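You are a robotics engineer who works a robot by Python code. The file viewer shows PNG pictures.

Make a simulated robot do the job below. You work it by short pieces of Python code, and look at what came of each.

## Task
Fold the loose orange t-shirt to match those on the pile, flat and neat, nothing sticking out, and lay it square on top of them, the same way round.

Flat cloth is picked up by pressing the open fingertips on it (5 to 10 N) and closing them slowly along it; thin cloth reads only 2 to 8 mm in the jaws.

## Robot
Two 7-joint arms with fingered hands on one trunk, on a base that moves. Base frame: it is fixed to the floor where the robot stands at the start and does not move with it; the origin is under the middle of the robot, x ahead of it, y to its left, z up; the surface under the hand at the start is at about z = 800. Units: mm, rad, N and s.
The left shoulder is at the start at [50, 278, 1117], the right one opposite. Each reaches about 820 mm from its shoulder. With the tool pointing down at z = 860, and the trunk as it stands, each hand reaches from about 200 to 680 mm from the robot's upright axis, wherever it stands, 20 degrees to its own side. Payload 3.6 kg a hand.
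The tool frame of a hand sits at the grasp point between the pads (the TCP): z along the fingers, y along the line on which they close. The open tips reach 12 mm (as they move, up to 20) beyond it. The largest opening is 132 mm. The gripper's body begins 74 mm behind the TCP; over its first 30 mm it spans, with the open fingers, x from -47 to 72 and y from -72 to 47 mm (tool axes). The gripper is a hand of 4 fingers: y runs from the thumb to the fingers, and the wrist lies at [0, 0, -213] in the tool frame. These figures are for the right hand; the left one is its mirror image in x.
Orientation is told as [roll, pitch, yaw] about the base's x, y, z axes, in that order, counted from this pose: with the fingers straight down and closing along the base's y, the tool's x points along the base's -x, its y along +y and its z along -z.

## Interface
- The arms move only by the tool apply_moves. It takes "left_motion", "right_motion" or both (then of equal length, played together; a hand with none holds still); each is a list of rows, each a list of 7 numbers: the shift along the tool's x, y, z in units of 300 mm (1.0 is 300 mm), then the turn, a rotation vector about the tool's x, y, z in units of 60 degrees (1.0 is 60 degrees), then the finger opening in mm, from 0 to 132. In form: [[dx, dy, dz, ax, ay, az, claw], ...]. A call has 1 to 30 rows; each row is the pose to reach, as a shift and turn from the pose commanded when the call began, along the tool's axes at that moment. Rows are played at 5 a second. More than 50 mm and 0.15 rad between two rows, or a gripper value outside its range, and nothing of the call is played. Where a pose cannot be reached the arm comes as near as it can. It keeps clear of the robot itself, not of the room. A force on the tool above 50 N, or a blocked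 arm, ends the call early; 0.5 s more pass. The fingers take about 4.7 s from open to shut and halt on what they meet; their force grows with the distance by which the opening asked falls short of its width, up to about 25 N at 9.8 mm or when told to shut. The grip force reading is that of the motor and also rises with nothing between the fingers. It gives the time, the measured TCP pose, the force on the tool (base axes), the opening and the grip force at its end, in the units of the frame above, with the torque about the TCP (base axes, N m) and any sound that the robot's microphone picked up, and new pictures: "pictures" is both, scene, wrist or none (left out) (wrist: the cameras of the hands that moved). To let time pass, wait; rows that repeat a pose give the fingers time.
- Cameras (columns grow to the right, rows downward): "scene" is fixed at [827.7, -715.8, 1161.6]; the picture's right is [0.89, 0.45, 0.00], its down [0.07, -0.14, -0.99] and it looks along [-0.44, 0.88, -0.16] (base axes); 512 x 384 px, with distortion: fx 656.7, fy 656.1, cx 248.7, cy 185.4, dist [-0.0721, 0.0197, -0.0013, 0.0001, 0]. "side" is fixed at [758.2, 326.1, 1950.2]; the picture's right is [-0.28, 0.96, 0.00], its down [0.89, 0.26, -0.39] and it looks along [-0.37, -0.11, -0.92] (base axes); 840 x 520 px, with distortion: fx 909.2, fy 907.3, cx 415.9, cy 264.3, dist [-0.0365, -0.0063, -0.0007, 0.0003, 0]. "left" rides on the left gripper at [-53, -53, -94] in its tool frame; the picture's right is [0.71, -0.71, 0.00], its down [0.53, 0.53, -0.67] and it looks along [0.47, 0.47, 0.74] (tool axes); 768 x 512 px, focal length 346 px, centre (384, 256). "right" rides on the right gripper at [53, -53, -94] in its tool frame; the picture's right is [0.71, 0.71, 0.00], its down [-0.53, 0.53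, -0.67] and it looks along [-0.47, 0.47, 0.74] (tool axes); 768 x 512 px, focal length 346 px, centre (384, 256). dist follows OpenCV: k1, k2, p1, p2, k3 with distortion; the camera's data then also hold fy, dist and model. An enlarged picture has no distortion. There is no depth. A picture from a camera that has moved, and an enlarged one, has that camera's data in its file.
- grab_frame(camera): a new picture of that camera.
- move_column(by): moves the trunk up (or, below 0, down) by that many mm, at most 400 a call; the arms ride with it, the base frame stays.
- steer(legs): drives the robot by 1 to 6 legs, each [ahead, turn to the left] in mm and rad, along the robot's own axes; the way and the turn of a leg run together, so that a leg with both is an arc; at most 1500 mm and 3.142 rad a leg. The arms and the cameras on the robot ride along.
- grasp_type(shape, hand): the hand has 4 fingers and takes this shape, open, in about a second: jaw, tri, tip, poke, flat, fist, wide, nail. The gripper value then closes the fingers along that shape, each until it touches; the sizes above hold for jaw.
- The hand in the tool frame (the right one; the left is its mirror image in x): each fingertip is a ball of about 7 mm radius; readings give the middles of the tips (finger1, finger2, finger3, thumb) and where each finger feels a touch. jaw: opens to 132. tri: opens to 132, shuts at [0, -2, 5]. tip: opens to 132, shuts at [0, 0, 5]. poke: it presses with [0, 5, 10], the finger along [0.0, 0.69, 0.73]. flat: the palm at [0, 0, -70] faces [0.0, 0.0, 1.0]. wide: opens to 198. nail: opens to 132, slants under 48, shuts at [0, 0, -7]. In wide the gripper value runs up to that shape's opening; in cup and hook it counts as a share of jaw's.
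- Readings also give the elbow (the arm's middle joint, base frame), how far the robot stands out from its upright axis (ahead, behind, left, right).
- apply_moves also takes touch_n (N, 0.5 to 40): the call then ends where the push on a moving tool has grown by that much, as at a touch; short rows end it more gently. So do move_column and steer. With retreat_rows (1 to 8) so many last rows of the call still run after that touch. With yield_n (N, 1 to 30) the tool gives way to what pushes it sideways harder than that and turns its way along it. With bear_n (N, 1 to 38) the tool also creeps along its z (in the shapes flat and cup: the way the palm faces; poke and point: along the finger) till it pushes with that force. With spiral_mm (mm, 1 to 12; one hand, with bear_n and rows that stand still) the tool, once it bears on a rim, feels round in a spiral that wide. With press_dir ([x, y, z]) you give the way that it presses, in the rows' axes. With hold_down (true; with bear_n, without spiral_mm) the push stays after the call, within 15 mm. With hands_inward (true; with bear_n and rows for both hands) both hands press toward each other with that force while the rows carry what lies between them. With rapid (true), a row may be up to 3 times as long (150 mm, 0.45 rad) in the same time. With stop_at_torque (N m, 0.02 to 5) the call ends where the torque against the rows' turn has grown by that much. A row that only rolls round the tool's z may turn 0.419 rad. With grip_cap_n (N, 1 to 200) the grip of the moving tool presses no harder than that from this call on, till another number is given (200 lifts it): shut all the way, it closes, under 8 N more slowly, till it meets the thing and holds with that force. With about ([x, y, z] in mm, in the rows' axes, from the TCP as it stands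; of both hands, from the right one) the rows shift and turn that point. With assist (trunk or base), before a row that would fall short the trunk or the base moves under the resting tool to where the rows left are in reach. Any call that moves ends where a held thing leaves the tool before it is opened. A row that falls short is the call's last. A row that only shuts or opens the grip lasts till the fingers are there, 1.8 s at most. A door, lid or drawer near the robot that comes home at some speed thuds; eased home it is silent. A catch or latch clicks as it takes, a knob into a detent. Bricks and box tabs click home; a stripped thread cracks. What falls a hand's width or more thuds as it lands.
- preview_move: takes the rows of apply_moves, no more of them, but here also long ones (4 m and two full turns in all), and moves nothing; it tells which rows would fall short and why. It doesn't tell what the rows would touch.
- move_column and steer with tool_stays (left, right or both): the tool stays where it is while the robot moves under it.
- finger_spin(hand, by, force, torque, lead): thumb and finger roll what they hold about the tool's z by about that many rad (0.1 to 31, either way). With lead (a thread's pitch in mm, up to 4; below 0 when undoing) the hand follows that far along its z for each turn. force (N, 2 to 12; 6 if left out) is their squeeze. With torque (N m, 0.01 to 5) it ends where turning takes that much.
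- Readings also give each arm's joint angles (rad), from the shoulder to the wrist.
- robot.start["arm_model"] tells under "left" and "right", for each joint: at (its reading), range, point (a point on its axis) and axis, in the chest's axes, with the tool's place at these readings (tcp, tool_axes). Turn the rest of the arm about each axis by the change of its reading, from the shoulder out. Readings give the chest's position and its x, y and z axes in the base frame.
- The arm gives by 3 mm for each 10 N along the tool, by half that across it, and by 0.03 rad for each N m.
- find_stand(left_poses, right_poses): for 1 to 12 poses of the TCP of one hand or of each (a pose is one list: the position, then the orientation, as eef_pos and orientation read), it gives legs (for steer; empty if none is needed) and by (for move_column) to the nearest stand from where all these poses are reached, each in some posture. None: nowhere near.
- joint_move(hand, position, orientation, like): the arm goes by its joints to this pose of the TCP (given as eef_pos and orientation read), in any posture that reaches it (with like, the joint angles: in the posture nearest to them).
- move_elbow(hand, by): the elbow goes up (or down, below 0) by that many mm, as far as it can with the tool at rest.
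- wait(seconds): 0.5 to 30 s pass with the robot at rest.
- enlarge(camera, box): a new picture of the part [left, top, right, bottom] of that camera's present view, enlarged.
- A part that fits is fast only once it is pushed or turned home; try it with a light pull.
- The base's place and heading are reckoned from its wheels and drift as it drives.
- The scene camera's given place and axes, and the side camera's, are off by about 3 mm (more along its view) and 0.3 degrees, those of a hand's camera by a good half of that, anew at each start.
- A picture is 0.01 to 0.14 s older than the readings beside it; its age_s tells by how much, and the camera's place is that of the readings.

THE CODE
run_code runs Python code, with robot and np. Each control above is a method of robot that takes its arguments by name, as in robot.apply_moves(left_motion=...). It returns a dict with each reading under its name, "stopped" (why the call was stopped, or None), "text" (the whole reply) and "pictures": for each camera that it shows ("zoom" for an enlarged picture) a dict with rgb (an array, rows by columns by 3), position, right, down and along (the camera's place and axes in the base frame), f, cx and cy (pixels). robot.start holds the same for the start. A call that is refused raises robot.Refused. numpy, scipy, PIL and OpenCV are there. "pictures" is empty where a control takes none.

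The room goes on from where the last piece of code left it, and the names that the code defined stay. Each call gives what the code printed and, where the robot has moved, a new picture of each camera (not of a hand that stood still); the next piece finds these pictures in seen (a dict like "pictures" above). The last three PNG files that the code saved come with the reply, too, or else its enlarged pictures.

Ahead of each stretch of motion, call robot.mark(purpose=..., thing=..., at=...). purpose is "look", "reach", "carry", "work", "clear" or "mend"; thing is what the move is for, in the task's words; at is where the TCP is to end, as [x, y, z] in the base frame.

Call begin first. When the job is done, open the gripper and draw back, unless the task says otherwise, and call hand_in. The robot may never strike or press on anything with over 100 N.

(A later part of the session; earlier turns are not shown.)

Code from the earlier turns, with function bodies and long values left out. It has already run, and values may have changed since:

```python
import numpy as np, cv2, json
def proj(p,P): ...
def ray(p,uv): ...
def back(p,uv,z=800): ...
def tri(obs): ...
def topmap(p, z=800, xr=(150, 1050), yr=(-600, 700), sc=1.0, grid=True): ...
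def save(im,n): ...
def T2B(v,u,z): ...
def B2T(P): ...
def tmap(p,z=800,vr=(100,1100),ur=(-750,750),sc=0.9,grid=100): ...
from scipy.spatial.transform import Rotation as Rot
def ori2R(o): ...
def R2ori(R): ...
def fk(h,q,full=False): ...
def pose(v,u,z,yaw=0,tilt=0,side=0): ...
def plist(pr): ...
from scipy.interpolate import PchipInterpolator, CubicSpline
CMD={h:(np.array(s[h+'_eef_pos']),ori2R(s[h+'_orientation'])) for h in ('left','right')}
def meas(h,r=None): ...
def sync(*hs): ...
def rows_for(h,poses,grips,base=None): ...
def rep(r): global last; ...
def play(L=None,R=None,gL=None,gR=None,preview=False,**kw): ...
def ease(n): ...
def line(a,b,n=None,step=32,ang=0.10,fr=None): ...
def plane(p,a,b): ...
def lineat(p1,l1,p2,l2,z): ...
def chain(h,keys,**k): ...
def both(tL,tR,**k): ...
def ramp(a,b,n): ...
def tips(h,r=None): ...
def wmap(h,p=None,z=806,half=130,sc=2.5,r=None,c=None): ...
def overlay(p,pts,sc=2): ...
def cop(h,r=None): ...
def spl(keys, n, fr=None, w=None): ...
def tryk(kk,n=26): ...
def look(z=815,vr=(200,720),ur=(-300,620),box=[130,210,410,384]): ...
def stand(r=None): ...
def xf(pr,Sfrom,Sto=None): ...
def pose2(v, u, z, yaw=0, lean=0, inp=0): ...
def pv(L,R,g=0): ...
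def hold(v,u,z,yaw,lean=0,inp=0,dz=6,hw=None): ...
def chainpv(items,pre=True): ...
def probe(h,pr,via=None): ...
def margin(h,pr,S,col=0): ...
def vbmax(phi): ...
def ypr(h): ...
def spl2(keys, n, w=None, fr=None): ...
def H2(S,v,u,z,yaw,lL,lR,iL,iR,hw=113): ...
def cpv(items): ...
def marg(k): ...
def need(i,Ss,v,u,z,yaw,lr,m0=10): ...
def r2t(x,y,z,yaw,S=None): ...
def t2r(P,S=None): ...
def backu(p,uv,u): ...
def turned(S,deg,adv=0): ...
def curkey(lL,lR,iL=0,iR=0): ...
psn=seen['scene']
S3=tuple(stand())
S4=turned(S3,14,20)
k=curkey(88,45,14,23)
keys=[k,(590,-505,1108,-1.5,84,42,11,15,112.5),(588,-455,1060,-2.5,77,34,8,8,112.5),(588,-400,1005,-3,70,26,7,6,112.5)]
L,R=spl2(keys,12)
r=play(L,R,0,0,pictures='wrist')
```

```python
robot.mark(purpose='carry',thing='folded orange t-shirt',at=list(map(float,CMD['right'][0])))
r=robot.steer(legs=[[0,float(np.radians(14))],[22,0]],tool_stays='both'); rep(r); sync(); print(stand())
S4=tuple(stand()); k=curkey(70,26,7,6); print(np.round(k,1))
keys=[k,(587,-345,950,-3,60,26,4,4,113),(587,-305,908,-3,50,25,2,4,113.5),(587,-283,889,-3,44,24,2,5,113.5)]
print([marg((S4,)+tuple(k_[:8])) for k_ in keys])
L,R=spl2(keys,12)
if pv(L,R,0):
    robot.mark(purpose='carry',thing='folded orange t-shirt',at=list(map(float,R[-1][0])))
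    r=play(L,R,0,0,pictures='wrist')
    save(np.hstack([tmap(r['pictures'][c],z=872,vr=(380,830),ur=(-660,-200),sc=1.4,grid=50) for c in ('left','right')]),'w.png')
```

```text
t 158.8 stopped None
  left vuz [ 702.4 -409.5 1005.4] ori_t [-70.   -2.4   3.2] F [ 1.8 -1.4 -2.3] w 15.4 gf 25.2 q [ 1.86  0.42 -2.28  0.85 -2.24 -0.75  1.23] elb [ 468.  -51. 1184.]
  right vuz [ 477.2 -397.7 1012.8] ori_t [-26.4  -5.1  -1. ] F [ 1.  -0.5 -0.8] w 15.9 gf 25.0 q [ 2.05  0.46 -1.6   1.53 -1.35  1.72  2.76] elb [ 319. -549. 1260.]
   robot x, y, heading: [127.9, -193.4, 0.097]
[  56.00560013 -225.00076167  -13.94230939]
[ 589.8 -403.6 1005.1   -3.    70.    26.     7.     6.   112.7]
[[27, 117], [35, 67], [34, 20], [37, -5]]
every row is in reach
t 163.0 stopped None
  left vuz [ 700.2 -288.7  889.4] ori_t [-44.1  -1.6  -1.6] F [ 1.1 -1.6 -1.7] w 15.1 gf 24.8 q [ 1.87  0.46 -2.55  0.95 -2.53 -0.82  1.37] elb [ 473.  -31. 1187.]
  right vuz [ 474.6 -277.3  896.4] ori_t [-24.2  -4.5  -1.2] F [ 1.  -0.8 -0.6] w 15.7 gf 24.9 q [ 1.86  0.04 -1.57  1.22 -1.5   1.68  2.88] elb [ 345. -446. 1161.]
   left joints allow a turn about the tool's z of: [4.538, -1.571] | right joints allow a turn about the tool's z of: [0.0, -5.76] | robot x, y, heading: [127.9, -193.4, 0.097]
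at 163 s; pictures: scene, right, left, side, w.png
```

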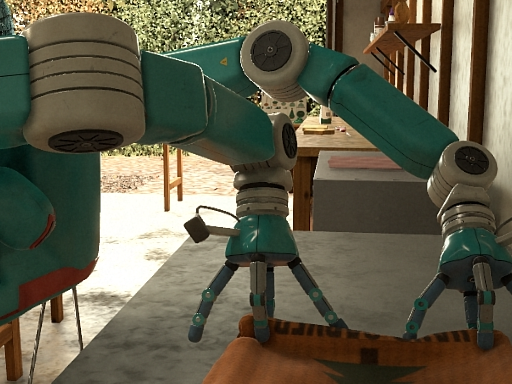

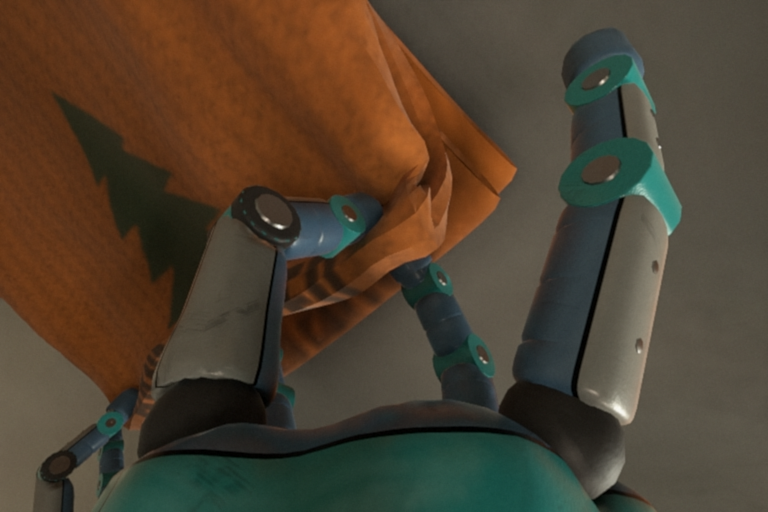

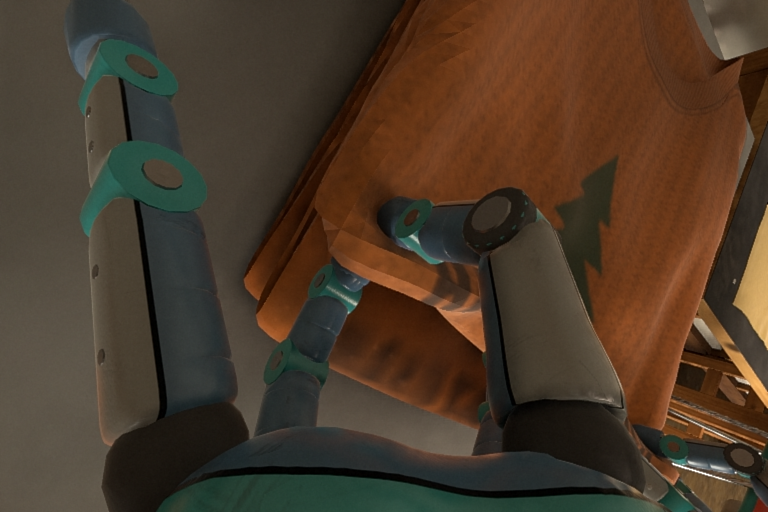

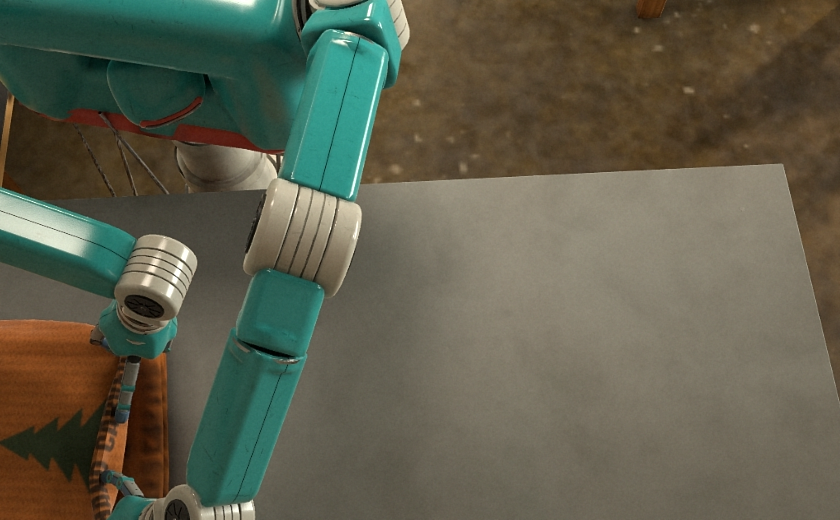

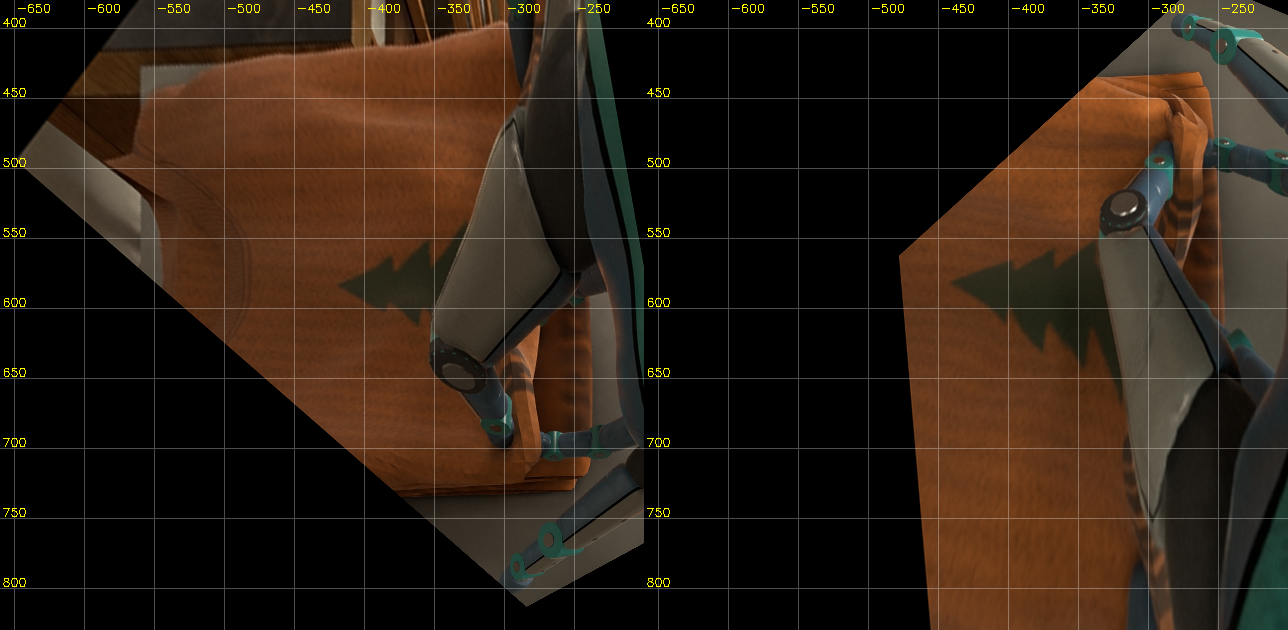

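```python
print('pile fold corners: left cam',B2T(back(seen['left'],[[258,320],[245,282],[478,425],[330,372]],846)).round(0).tolist())
print('right cam',B2T(back(seen['right'],[[517,170],[500,197],[440,258],[285,380]],846)).round(0).tolist())
X,e=tri([(seen['left'],[617,155]),(seen['right'],[54,94]),(seen['side'],[0,442])]); print('tree tip',B2T(X).round(0),e)
save(np.hstack([tmap(seen['side'],z=z,vr=(380,700),ur=(-480,-200),sc=2,grid=50) for z in (848,878)]),'m.png')
z1=robot.enlarge(camera='scene',box=[170,270,512,384])['pictures']['zoom']
```

```text
pile fold corners: left cam [[711.0, -238.0, 846.0], [724.0, -249.0, 846.0], [560.0, -237.0, 846.0], [669.0, -230.0, 846.0]]
right cam [[435.0, -259.0, 846.0], [447.0, -254.0, 846.0], [488.0, -246.0, 846.0], [655.0, -234.0, 846.0]]
tree tip [ 574. -431.  871.] [array([12.8, -5.9]), array([17.2,  3.7]), array([0.4, 1.3])]
at 166 s; pictures: m.png
```

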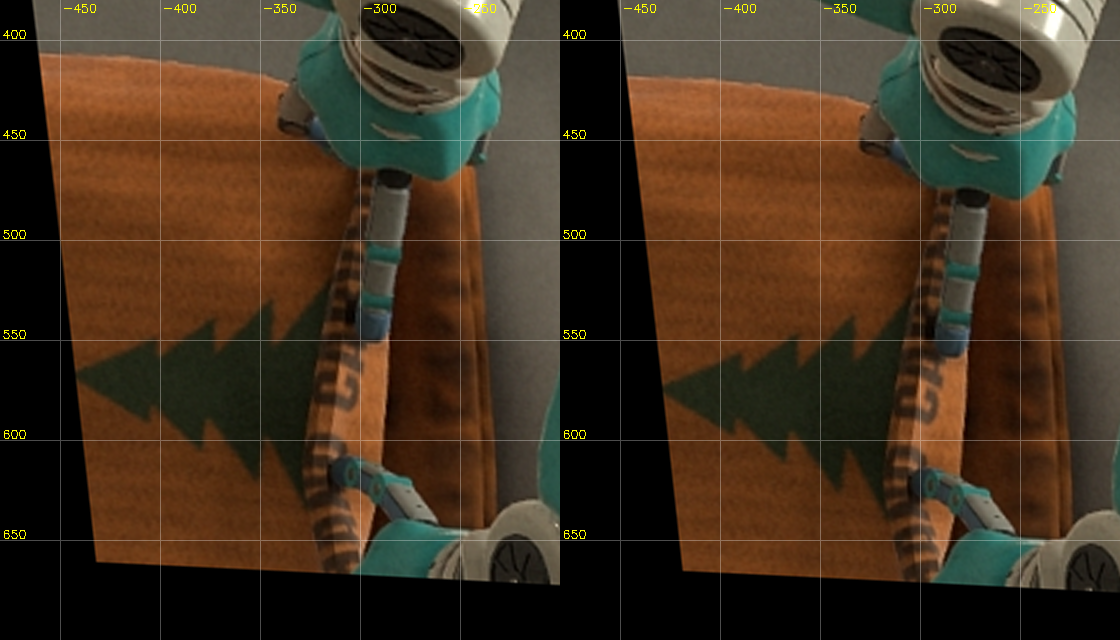

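```python
def tsh(pr,dx=0,dy=0,dz=0,rz=0):
    return pr[0]+pr[1]@np.array([dx,dy,dz],float), pr[1]@Rot.from_euler('z',np.radians(rz)).as_matrix()
k=curkey(44,24,2,5)
L,R=spl2([k,(587,-277,879,-3,46,27,2,11,113)],4)
a=R[-1]; print(B2T(a[1][:,0]).round(2),B2T(a[1][:,1]).round(2))
go=list(ramp(6,40,7))
R+= [tsh(a,dy=-max(0,(g_/2+7-8.2))) for g_ in go]
b=R[-1]; b2=tsh((b[0]+T2B(20,1,0),b[1]),dz=4)
R+=line(b,b2,n=4)
g=[0]*4+go+[40]*4
L+=[L[-1]]*(len(R)-len(L))
t=robot.preview_move(left_motion=rows_for('left',L,[0]*len(L)),right_motion=rows_for('right',R,g))['text']; print(t)
```

```text
[-0.98 -0.04 -0.17] [ 0.05  0.89 -0.45]
every row is in reach
left fingertips at the last pose, as now bent (base frame): [[834.0, -8.0, 880.0], [753.0, -29.0, 874.0], [683.0, -59.0, 874.0], [756.0, -39.0, 883.0]]
right fingertips at the last pose, as now bent (base frame): [[495.0, -135.0, 875.0], [561.0, -102.0, 888.0], [639.0, -77.0, 905.0], [566.0, -117.0, 893.0]]
at 166 s; pictures: scene, side
```

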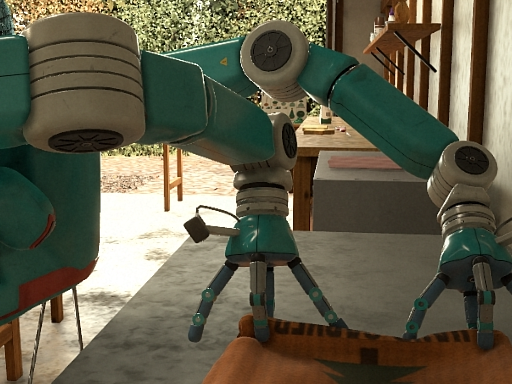

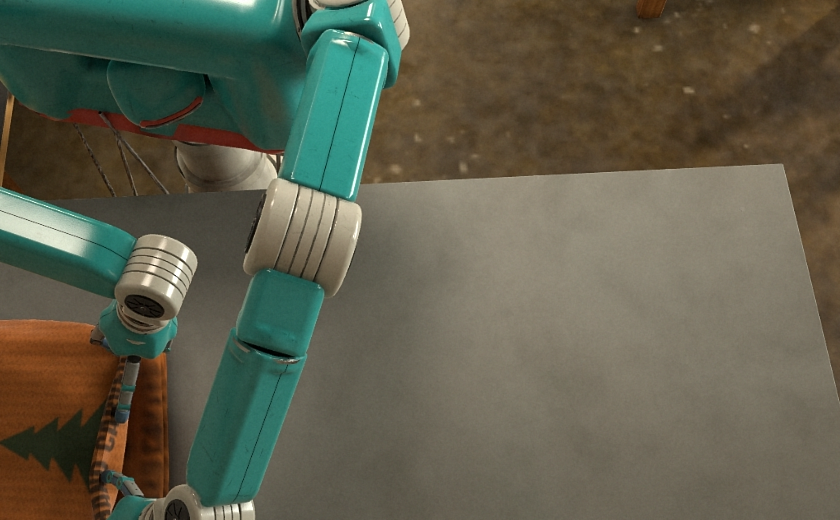

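```python
robot.mark(purpose='mend',thing='folded orange t-shirt',at=list(map(float,R[-1][0])))
r=play(L,R,0,g,pictures='wrist')
print(r['right_fingertips'])
z1=robot.enlarge(camera='scene',box=[180,280,380,384])['pictures']['zoom']
```

```text
t 170.2 stopped None
  left vuz [ 699.8 -282.9  879.2] ori_t [-45.7  -1.2  -1.6] F [ 1.7 -2.  -1.3] w 15.1 gf 25.4 q [ 1.83  0.48 -2.52  0.94 -2.52 -0.82  1.32] elb [ 476.  -23. 1179.]
  right vuz [ 494.3 -288.   891.3] ori_t [-27.2  -9.9   2.1] F [ 0.2 -0.1 -0.8] w 39.1 gf 0.1 q [ 1.76  0.03 -1.49  1.23 -1.74  1.76  2.86] elb [ 348. -454. 1136.]
   left joints allow a turn about the tool's z of: [4.363, -1.571] | right joints allow a turn about the tool's z of: [0.175, -5.061] | robot x, y, heading: [127.9, -193.4, 0.097]
[[96.3, 0.5, -9.4], [0.4, 26.8, 6.2], [-95.3, -0.2, -8.3], [0.8, -26.7, 4.7]]
at 170 s; pictures: scene, right, left, side, 212_zoom.png
```

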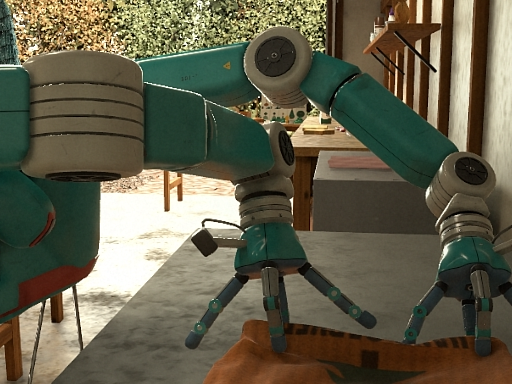

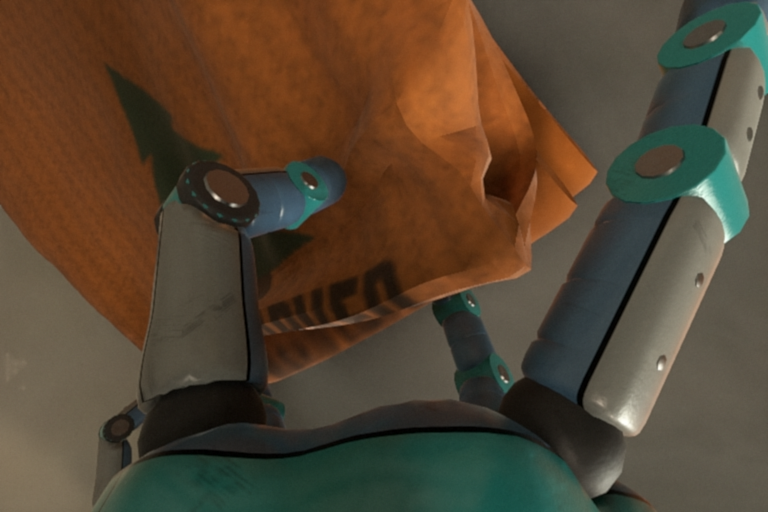

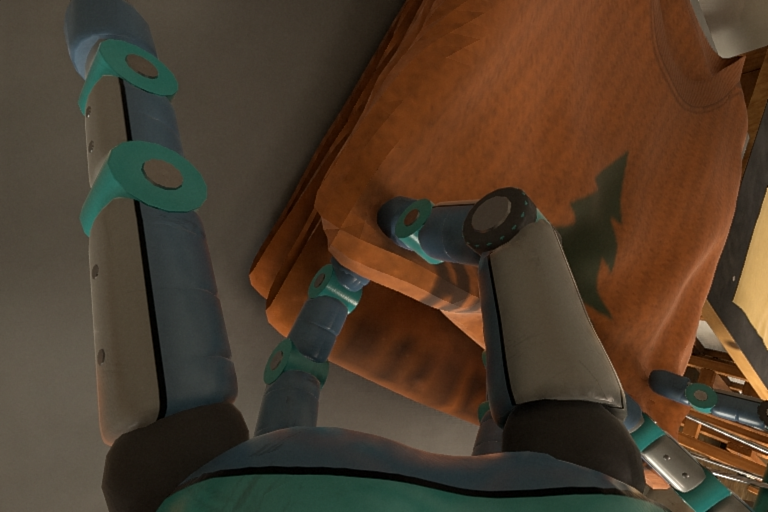

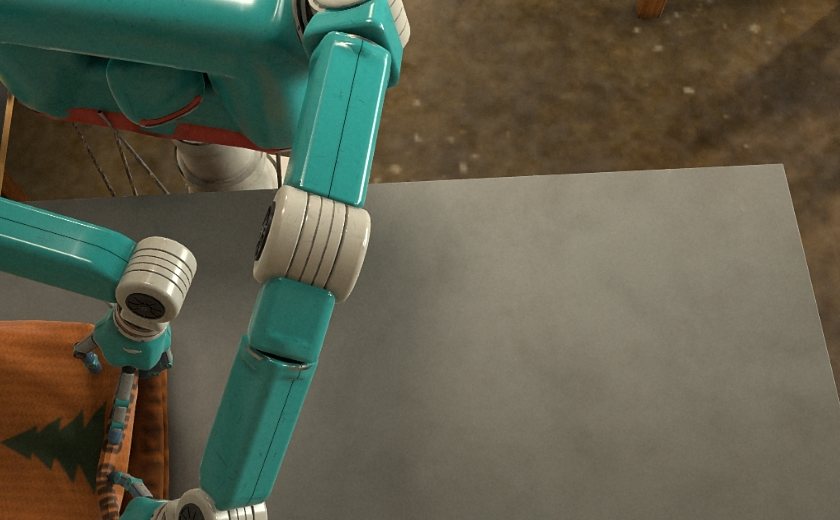

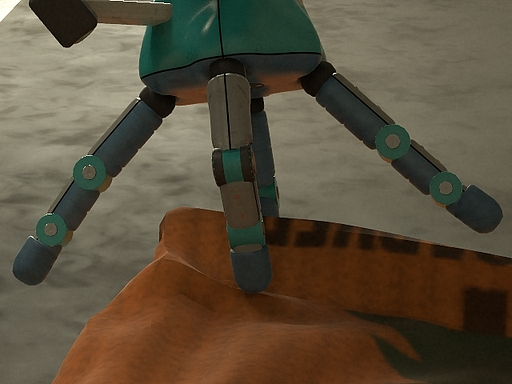

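```python
b=CMD['right']; b1=(b[0]+T2B(7,0.4,0),b[1])
gc=list(ramp(40,0,9))+[0,0,0]
R=line(b,b1,n=2)+[tsh(b1,dy=27-max(8.2,g_/2+7)) for g_ in gc]
g=[40,40]+gc
robot.mark(purpose='mend',thing='folded orange t-shirt',at=list(map(float,R[-1][0])))
r=play(None,R,None,g,pictures='wrist')
print(r['right_fingertips'],B2T(tips('right')).round(0),B2T(tips('left')).round(0))
z1=robot.enlarge(camera='scene',box=[200,270,512,384])['pictures']['zoom']
```

```text
t 173.5 stopped None
  left vuz [ 699.7 -283.1  879.3] ori_t [-45.6  -1.3  -1.6] F [ 1.8 -1.5 -1.3] w 15.1 gf 24.7 q [ 1.83  0.48 -2.52  0.94 -2.52 -0.82  1.32] elb [ 476.  -23. 1179.]
  right vuz [ 502.3 -274.4  884.5] ori_t [-27.3  -9.9   2.2] F [ 0.1 -1.6  1.1] w 15.7 gf 25.2 q [ 1.59 -0.07 -1.25  1.12 -2.05  1.94  2.75] elb [ 343. -440. 1081.]
   right hand out of reach, approached as far as the arm can: row 11 (row 11: the arm would meet the robot's body; short by 3.0 mm and 0.0 rad) | right joints allow a turn about the tool's z of: [0.175, -1.396] | robot x, y, heading: [127.9, -193.4, 0.097]
[[77.5, -0.4, 3.1], [0.3, 6.3, 0.8], [-76.2, 0.0, 4.5], [0.3, -10.7, 2.8]] [[ 427. -279.  869.]
 [ 502. -269.  881.]
 [ 578. -274.  894.]
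 [ 502. -285.  887.]] [[ 783. -286.  881.]
 [ 699. -279.  875.]
 [ 625. -284.  874.]
 [ 699. -290.  884.]]
at 174 s; pictures: scene, right, side, 215_zoom.png
```

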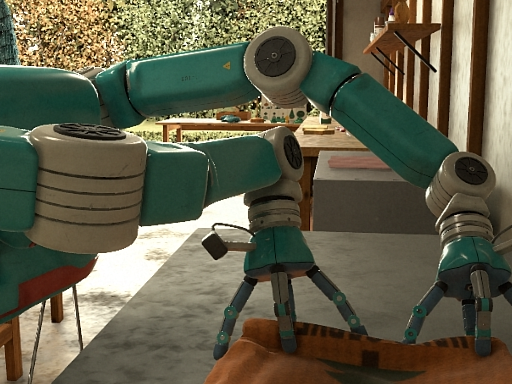

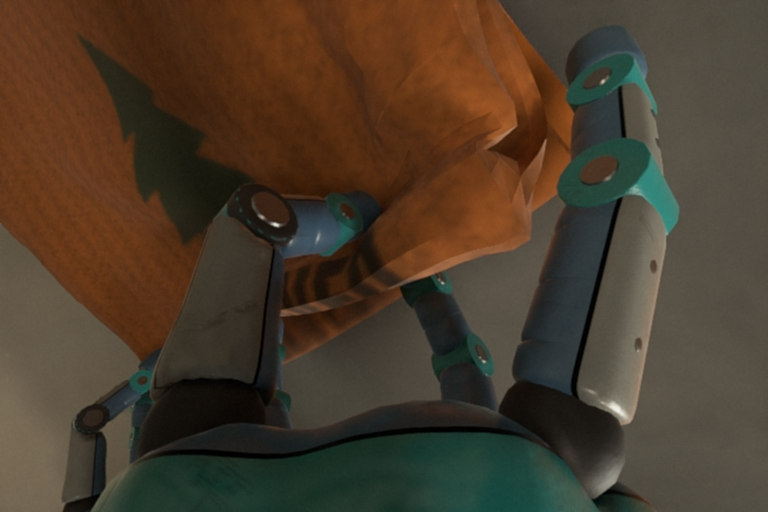

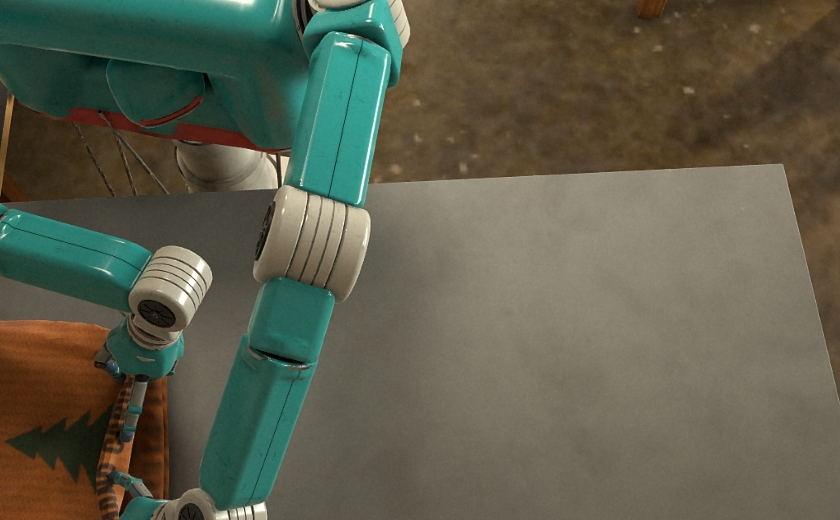

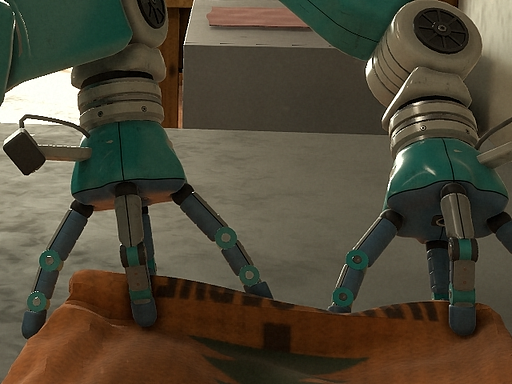

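```python
sync('right')
a=CMD['left']
go=list(ramp(6,40,7))
L=[tsh(a,dy=-max(0,(g_/2+7-7.6))) for g_ in go]
b=L[-1]
# keep the lower fingertip's line while turning about the tool axis
Rn=tsh(b,rz=-18)[1]; tipl=b[0]+b[1]@np.array([0,27,5.]); tipn=tipl+T2B(-38,-2,0)+b[1][:,2]*3
b2=(tipn-Rn@np.array([0,27,5.]),Rn)
L+=line(b,b2,n=7); g=go+[40]*7
t=robot.preview_move(left_motion=rows_for('left',L,g))['text']; print(t); print(B2T(b2[0]).round(0))
if 'every row' in t:
    robot.mark(purpose='mend',thing='folded orange t-shirt',at=list(map(float,L[-1][0])))
    r=play(L,None,g,None,pictures='wrist')
    print(B2T(tips('right')).round(0),B2T(tips('left')).round(0))
    z1=robot.enlarge(camera='scene',box=[200,270,512,384])['pictures']['zoom']
```

```text
every row is in reach
left fingertips at the last pose, as now bent (base frame): [[802.0, -18.0, 873.0], [729.0, -56.0, 885.0], [669.0, -99.0, 902.0], [736.0, -64.0, 894.0]]
[ 670. -300.  890.]
t 176.7 stopped None
  left vuz [ 669.3 -299.4  890.4] ori_t [-45.   11.5  11.1] F [ 2.2 -0.7 -1.8] w 38.9 gf 0.1 q [ 1.92  0.5  -2.52  1.15 -2.45 -0.7   1.57] elb [ 469.  -23. 1210.]
  right vuz [ 502.3 -274.1  884.4] ori_t [-27.2  -9.9   2.2] F [-0.1 -1.4  0.8] w 15.7 gf 24.5 q [ 1.59 -0.07 -1.25  1.12 -2.05  1.94  2.75] elb [ 343. -440. 1081.]
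   left joints allow a turn about the tool's z of: [4.712, -1.396] | robot x, y, heading: [127.9, -193.4, 0.097]
[[ 428. -279.  868.]
 [ 502. -269.  881.]
 [ 578. -273.  894.]
 [ 502. -285.  887.]] [[ 761. -275.  877.]
 [ 662. -285.  868.]
 [ 580. -313.  913.]
 [ 676. -321.  905.]]
at 177 s; pictures: scene, left, side, 219_zoom.png
```

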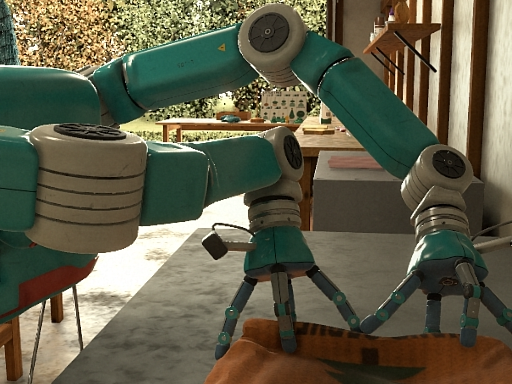

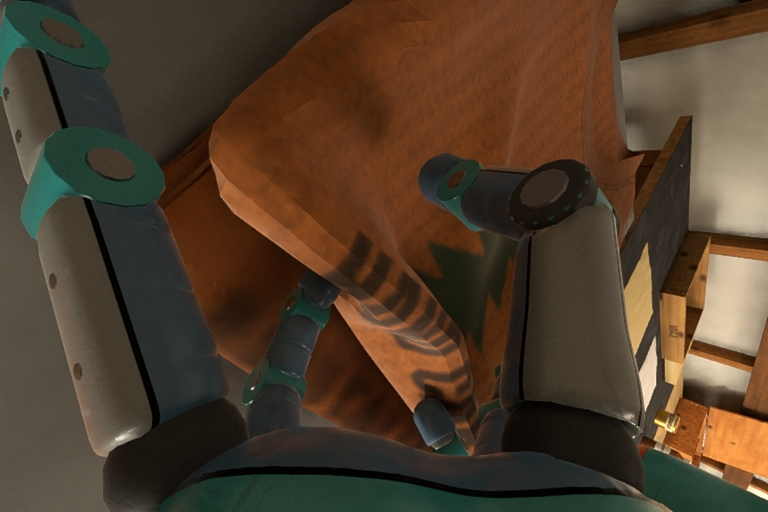

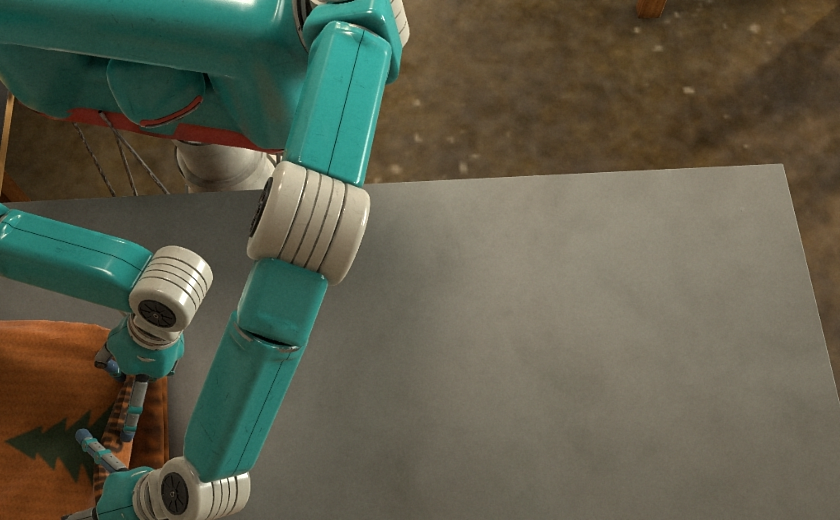

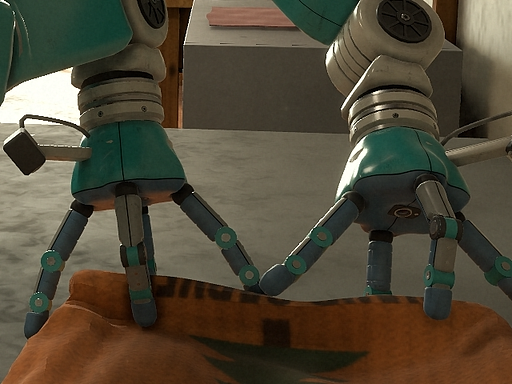

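```python
pl_=seen['left']; P,Rr=meas('left')
print('ball px',proj(pl_,tips('left')[[1,3]]).round(0))
def hitx(p,uv,h,x0=0):
    P,Rr=meas(h); r_=ray(p,uv); o=Rr.T@(p['position']-P); d=r_@Rr; t=(x0-o[0])/d[:,0]; return (o+d*t[:,None]).round(1)
print('fold edge in tool frame',hitx(pl_,[[335,287],[345,270],[360,240],[320,275]],'left'))
print('right fold edge',hitx(seen['right'],[[405,283],[395,265]],'right'))
zl=robot.enlarge(camera='left',box=[200,120,500,340])['pictures']['zoom']
pts=np.array([P+Rr@np.array([0,y,z]) for y in (0,10,20) for z in (5,-10,-25)])
save(overlay(zl,pts,sc=1.3),'o.png')
```

```text
ball px [[337. 265.]
 [445. 180.]]
fold edge in tool frame [[-0.  26.4 -6.8]
 [ 0.  21.5 -1.4]
 [ 0.  14.1  9.8]
 [-0.  38.7  8.1]]
right fold edge [[  0.   10.2 -15.3]
 [  0.    5.6 -10.1]]
at 177 s; pictures: o.png
```

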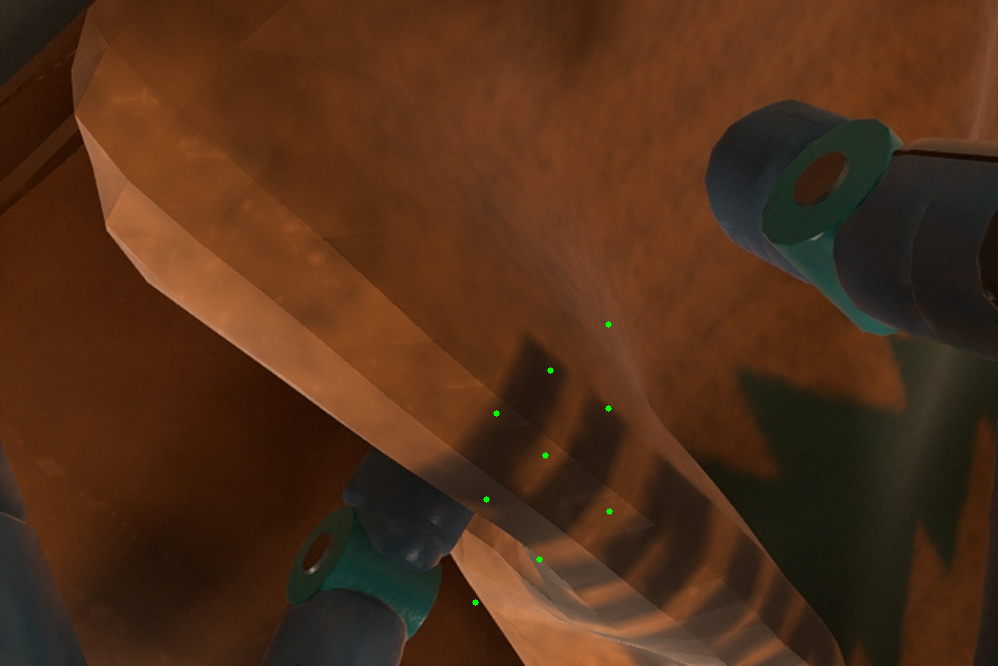

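```python
b=CMD['left']; b1=tsh((b[0]+T2B(-4,0,0),b[1]),dz=6)
gc=list(ramp(40,0,9))+[0,0,0]
L=line(b,b1,n=2)+[tsh(b1,dy=27-max(8.0,g_/2+7)) for g_ in gc]
g=[40,40]+gc
robot.mark(purpose='mend',thing='folded orange t-shirt',at=list(map(float,L[-1][0])))
r=play(L,None,g,None,pictures='wrist')
print(r['left_fingertips'],B2T(tips('right')).round(0),B2T(tips('left')).round(0))
z1=robot.enlarge(camera='scene',box=[200,270,512,384])['pictures']['zoom']
```

```text
t 180.6 stopped None
  left vuz [ 660.4 -291.1  873.2] ori_t [-45.   11.4  11. ] F [ 1.7 -1.8 -1.5] w 15.4 gf 25.2 q [ 1.9   0.53 -2.5   1.2  -2.44 -0.66  1.51] elb [ 471.  -14. 1205.]
  right vuz [ 502.3 -274.2  884.5] ori_t [-27.2  -9.9   2.2] F [ 0.2 -1.1  0.8] w 15.7 gf 25.1 q [ 1.59 -0.07 -1.25  1.12 -2.05  1.94  2.75] elb [ 343. -440. 1081.]
   left joints allow a turn about the tool's z of: [4.712, -1.571] | robot x, y, heading: [127.9, -193.4, 0.097]
[[-75.1, 0.8, 3.8], [0.6, 6.4, 0.5], [76.4, 0.1, 4.5], [0.9, -9.6, 3.7]] [[ 428. -279.  868.]
 [ 502. -269.  881.]
 [ 578. -273.  894.]
 [ 502. -285.  887.]] [[ 732. -279.  855.]
 [ 658. -287.  869.]
 [ 587. -309.  885.]
 [ 662. -300.  877.]]
at 181 s; pictures: scene, left, side, 223_zoom.png
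```

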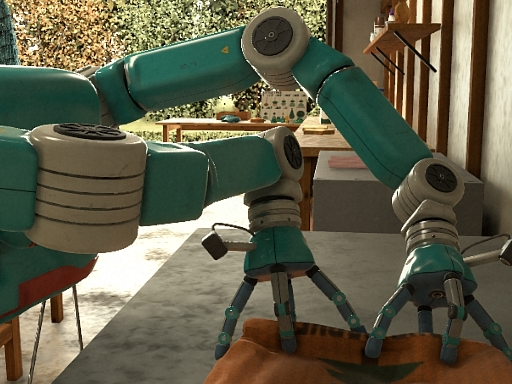

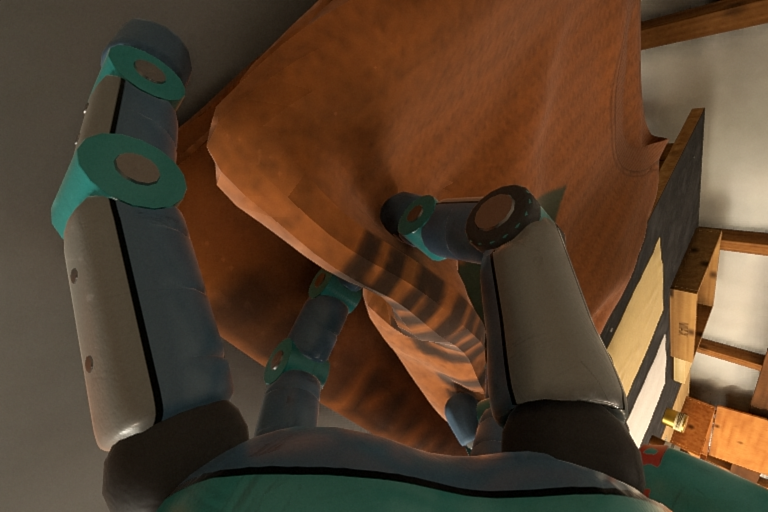

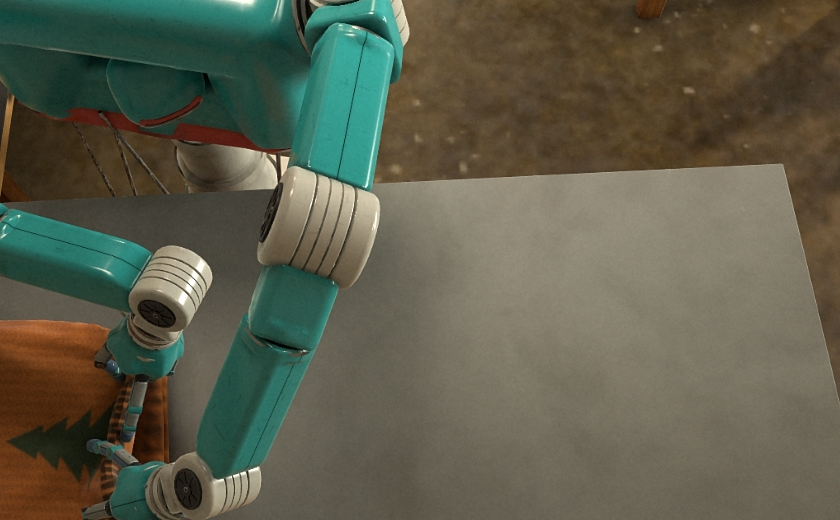

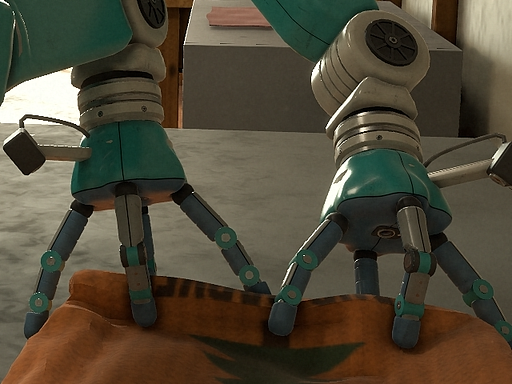

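```python
RZL=-15
def hold3(k):
    v,u,z,yaw,lL,lR,iL,iR,hw=k
    return tsh(hold(v,u,z,yaw,lL,iL,dz=8,hw=hw)[0],rz=RZL),hold(v,u,z,yaw,lR,iR,dz=8,hw=hw)[1]
def spl3(keys,n,blend=True,fr=None):
    K=np.array(keys,float); d=np.linalg.norm(np.diff(K[:,:3],axis=0),axis=1)+2*np.abs(np.diff(K[:,3]))
    t=np.r_[0,np.cumsum(d)]; t/=t[-1]; f=PchipInterpolator(t,K); fs=ease(n) if fr is None else fr
    P0_=hold3(K[0]); out=([],[])
    for x,k in zip(fs,f(fs)):
        P=hold3(k); w=max(0,1-x/0.35) if blend else 0
        for i,h in enumerate(('left','right')):
            dp=CMD[h][0]-P0_[i][0]; dr=Rot.from_matrix(CMD[h][1]@P0_[i][1].T).as_rotvec()
            out[i].append((P[i][0]+w*dp,Rot.from_rotvec(w*dr).as_matrix()@P[i][1]))
    return out
def marg3(S,k): 
    P=hold3(k); return [round(margin(h,P[i],S)) for i,h in enumerate(('left','right'))]
sync()
k=curkey(46,27,2,11); print(np.round(k,1))
keys=[k,(581,-335,950,-3,52,28,2,11,81),(580,-385,1060,-2,60,36,2,11,82),(578,-400,1205,0,66,48,2,11,82)]
print([marg3(stand(),k_) for k_ in keys])
L,R=spl3(keys,18)
if pv(L,R,0):
    robot.mark(purpose='mend',thing='folded orange t-shirt',at=list(map(float,R[-1][0])))
    r=play(L,R,0,0,pictures='wrist')
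    save(np.hstack([tmap(r['pictures'][c],z=900,vr=(380,830),ur=(-620,-220),sc=1.5,grid=50) for c in ('left','right')]),'w.png')
```

```text
[ 581.3 -282.7  874.8   -6.1   46.    27.     2.    11.    79.5]
[[63, -51], [64, 50], [52, 70], [33, 22]]
every row is in reach
t 184.8 stopped None
  left vuz [ 660.2 -401.  1203.2] ori_t [-65.2  12.8   8.3] F [ 2.7 -2.  -3. ] w 14.5 gf 24.5 q [ 2.27  0.53 -2.35  0.94 -2.44 -0.86  1.98] elb [ 417.  -37. 1311.]
  right vuz [ 494.5 -398.5 1213.9] ori_t [-48.7  -7.    8. ] F [-0.1 -0.1 -1.1] w 15.4 gf 25.2 q [ 2.58  0.27 -1.99  1.12 -1.14  1.87  2.19] elb [ 239. -436. 1365.]
   left joints allow a turn about the tool's z of: [5.061, -1.047] | right joints allow a turn about the tool's z of: [0.873, -5.236] | robot x, y, heading: [127.9, -193.4, 0.097]
at 185 s; pictures: scene, right, left, side, w.png
```

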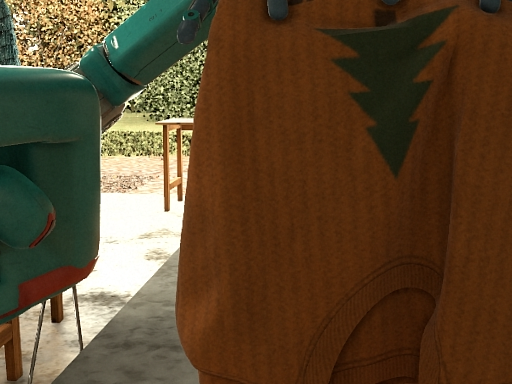

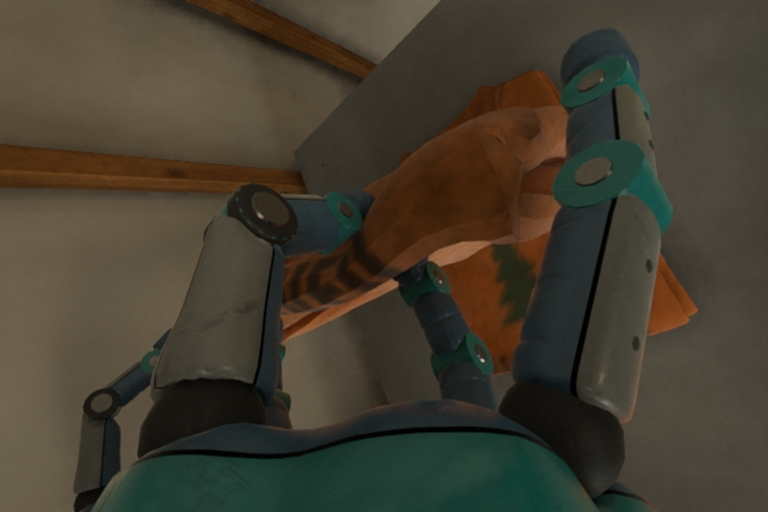

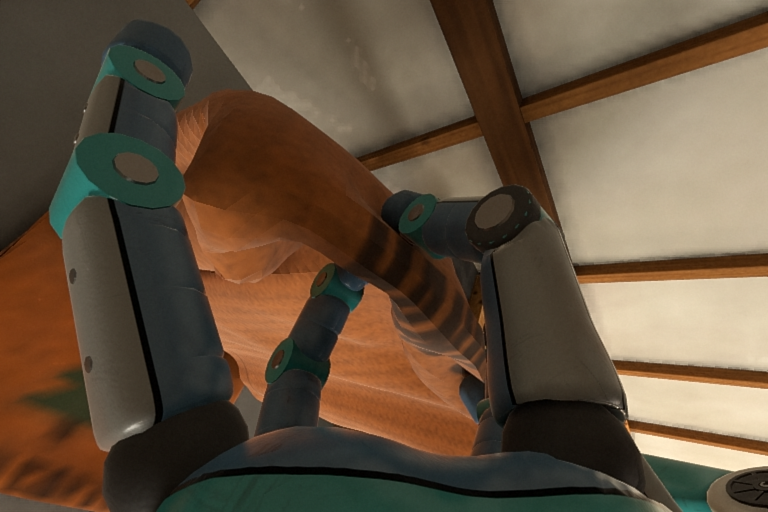

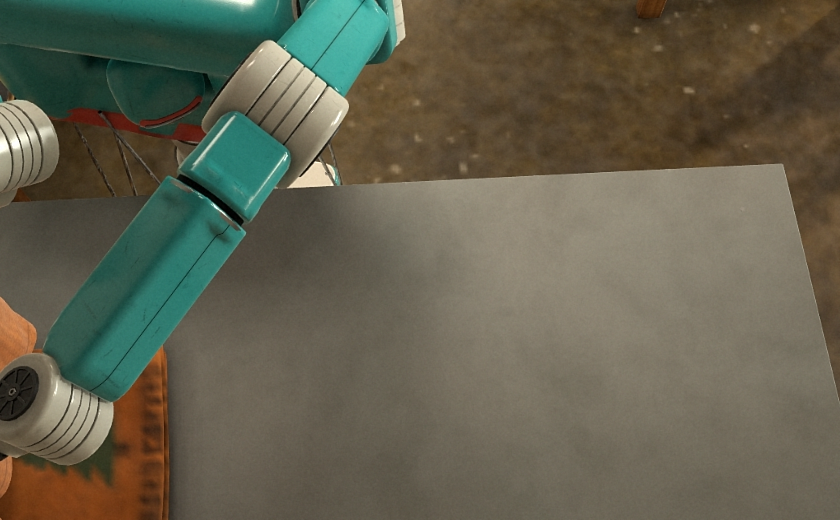

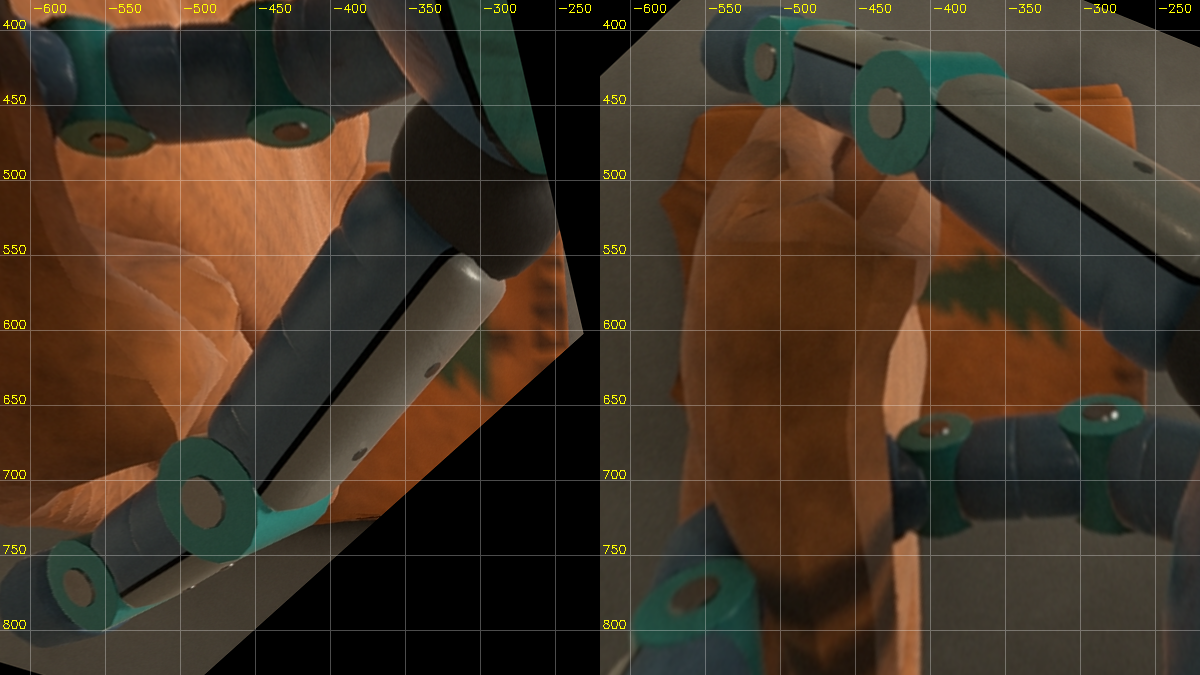

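```python
psn=seen['scene']
for u_ in (-430,-460):
    print(u_,'near edge',backu(psn,[[215,10],[197,110],[176,310],[192,365]],u_).round(0).tolist())
    print(u_,'trunk, tip, neck front, neck sides',backu(psn,[[385,18],[398,177],[412,288],[330,380],[421,380]],u_).round(0).tolist())
for z in (900,950): print(z,'hem lobes (side cam)',B2T(back(seen['side'],[[2,298],[38,335],[10,470],[0,496]],z)).round(0).tolist())
z1=robot.enlarge(camera='left',box=[0,60,400,360])['pictures']['zoom']
z2=robot.enlarge(camera='right',box=[330,40,700,300])['pictures']['zoom']
```

```text
-430 near edge [[448.0, -430.0, 1217.0], [433.0, -430.0, 1138.0], [412.0, -430.0, 969.0], [425.0, -430.0, 919.0]]
-430 trunk, tip, neck front, neck sides [[580.0, -430.0, 1209.0], [593.0, -430.0, 1087.0], [608.0, -430.0, 996.0], [544.0, -430.0, 913.0], [619.0, -430.0, 916.0]]
-460 near edge [[453.0, -460.0, 1213.0], [439.0, -460.0, 1140.0], [420.0, -460.0, 980.0], [432.0, -460.0, 933.0]]
-460 trunk, tip, neck front, neck sides [[578.0, -460.0, 1206.0], [590.0, -460.0, 1091.0], [604.0, -460.0, 1006.0], [544.0, -460.0, 927.0], [615.0, -460.0, 931.0]]
900 hem lobes (side cam) [[398.0, -437.0, 900.0], [449.0, -387.0, 900.0], [613.0, -403.0, 900.0], [642.0, -412.0, 900.0]]
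950 hem lobes (side cam) [[418.0, -414.0, 950.0], [467.0, -366.0, 950.0], [623.0, -381.0, 950.0], [651.0, -389.0, 950.0]]
at 187 s; pictures: 228_zoom.png, 229_zoom.png
```

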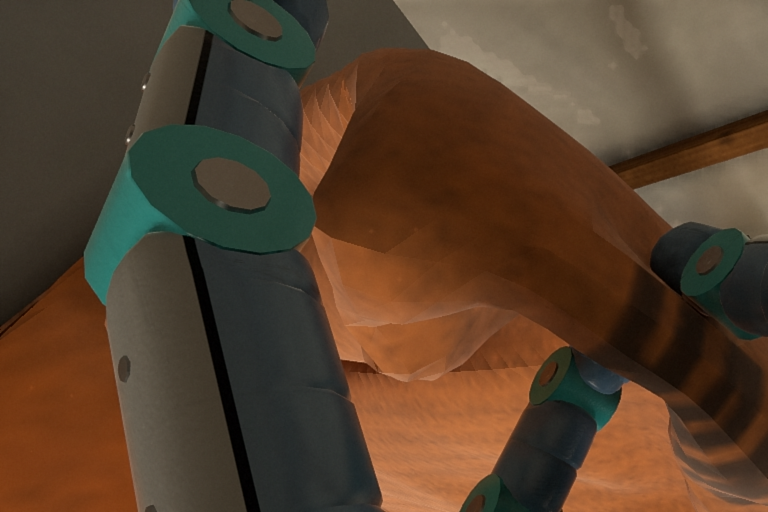

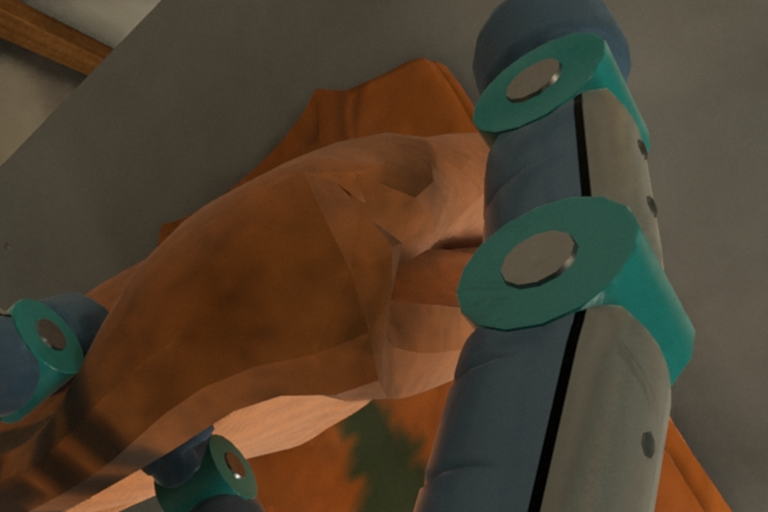

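```python
k=curkey(66,48,2,11)
keys=[k,r2t(520,-20,1212,45)+(58,50,2,11,82),r2t(490,0,1215,90)+(50,50,2,11,82)]
L,R=spl3(keys,18)
if pv(L,R,0):
    robot.mark(purpose='mend',thing='folded orange t-shirt',at=list(map(float,T2B(500,0,1220))))
    r=play(L,R,0,0)
    r=robot.steer(legs=[[-235,0],[0,float(np.radians(58))]]); rep(r); sync(); print(stand())
```

```text
left hand would fall short: row 10, 11, 12, 13, 14, 15, 16, 17, 18 (row 10: joint 3, 5 at its end (1 is at the shoulder); short by 9.0 mm and 0.07 rad; the last pose is in reach with the trunk moved by 100.0 mm; with assist the robot looks for a place from which the rows are in reach)
at 187 s; pictures: scene, side
```

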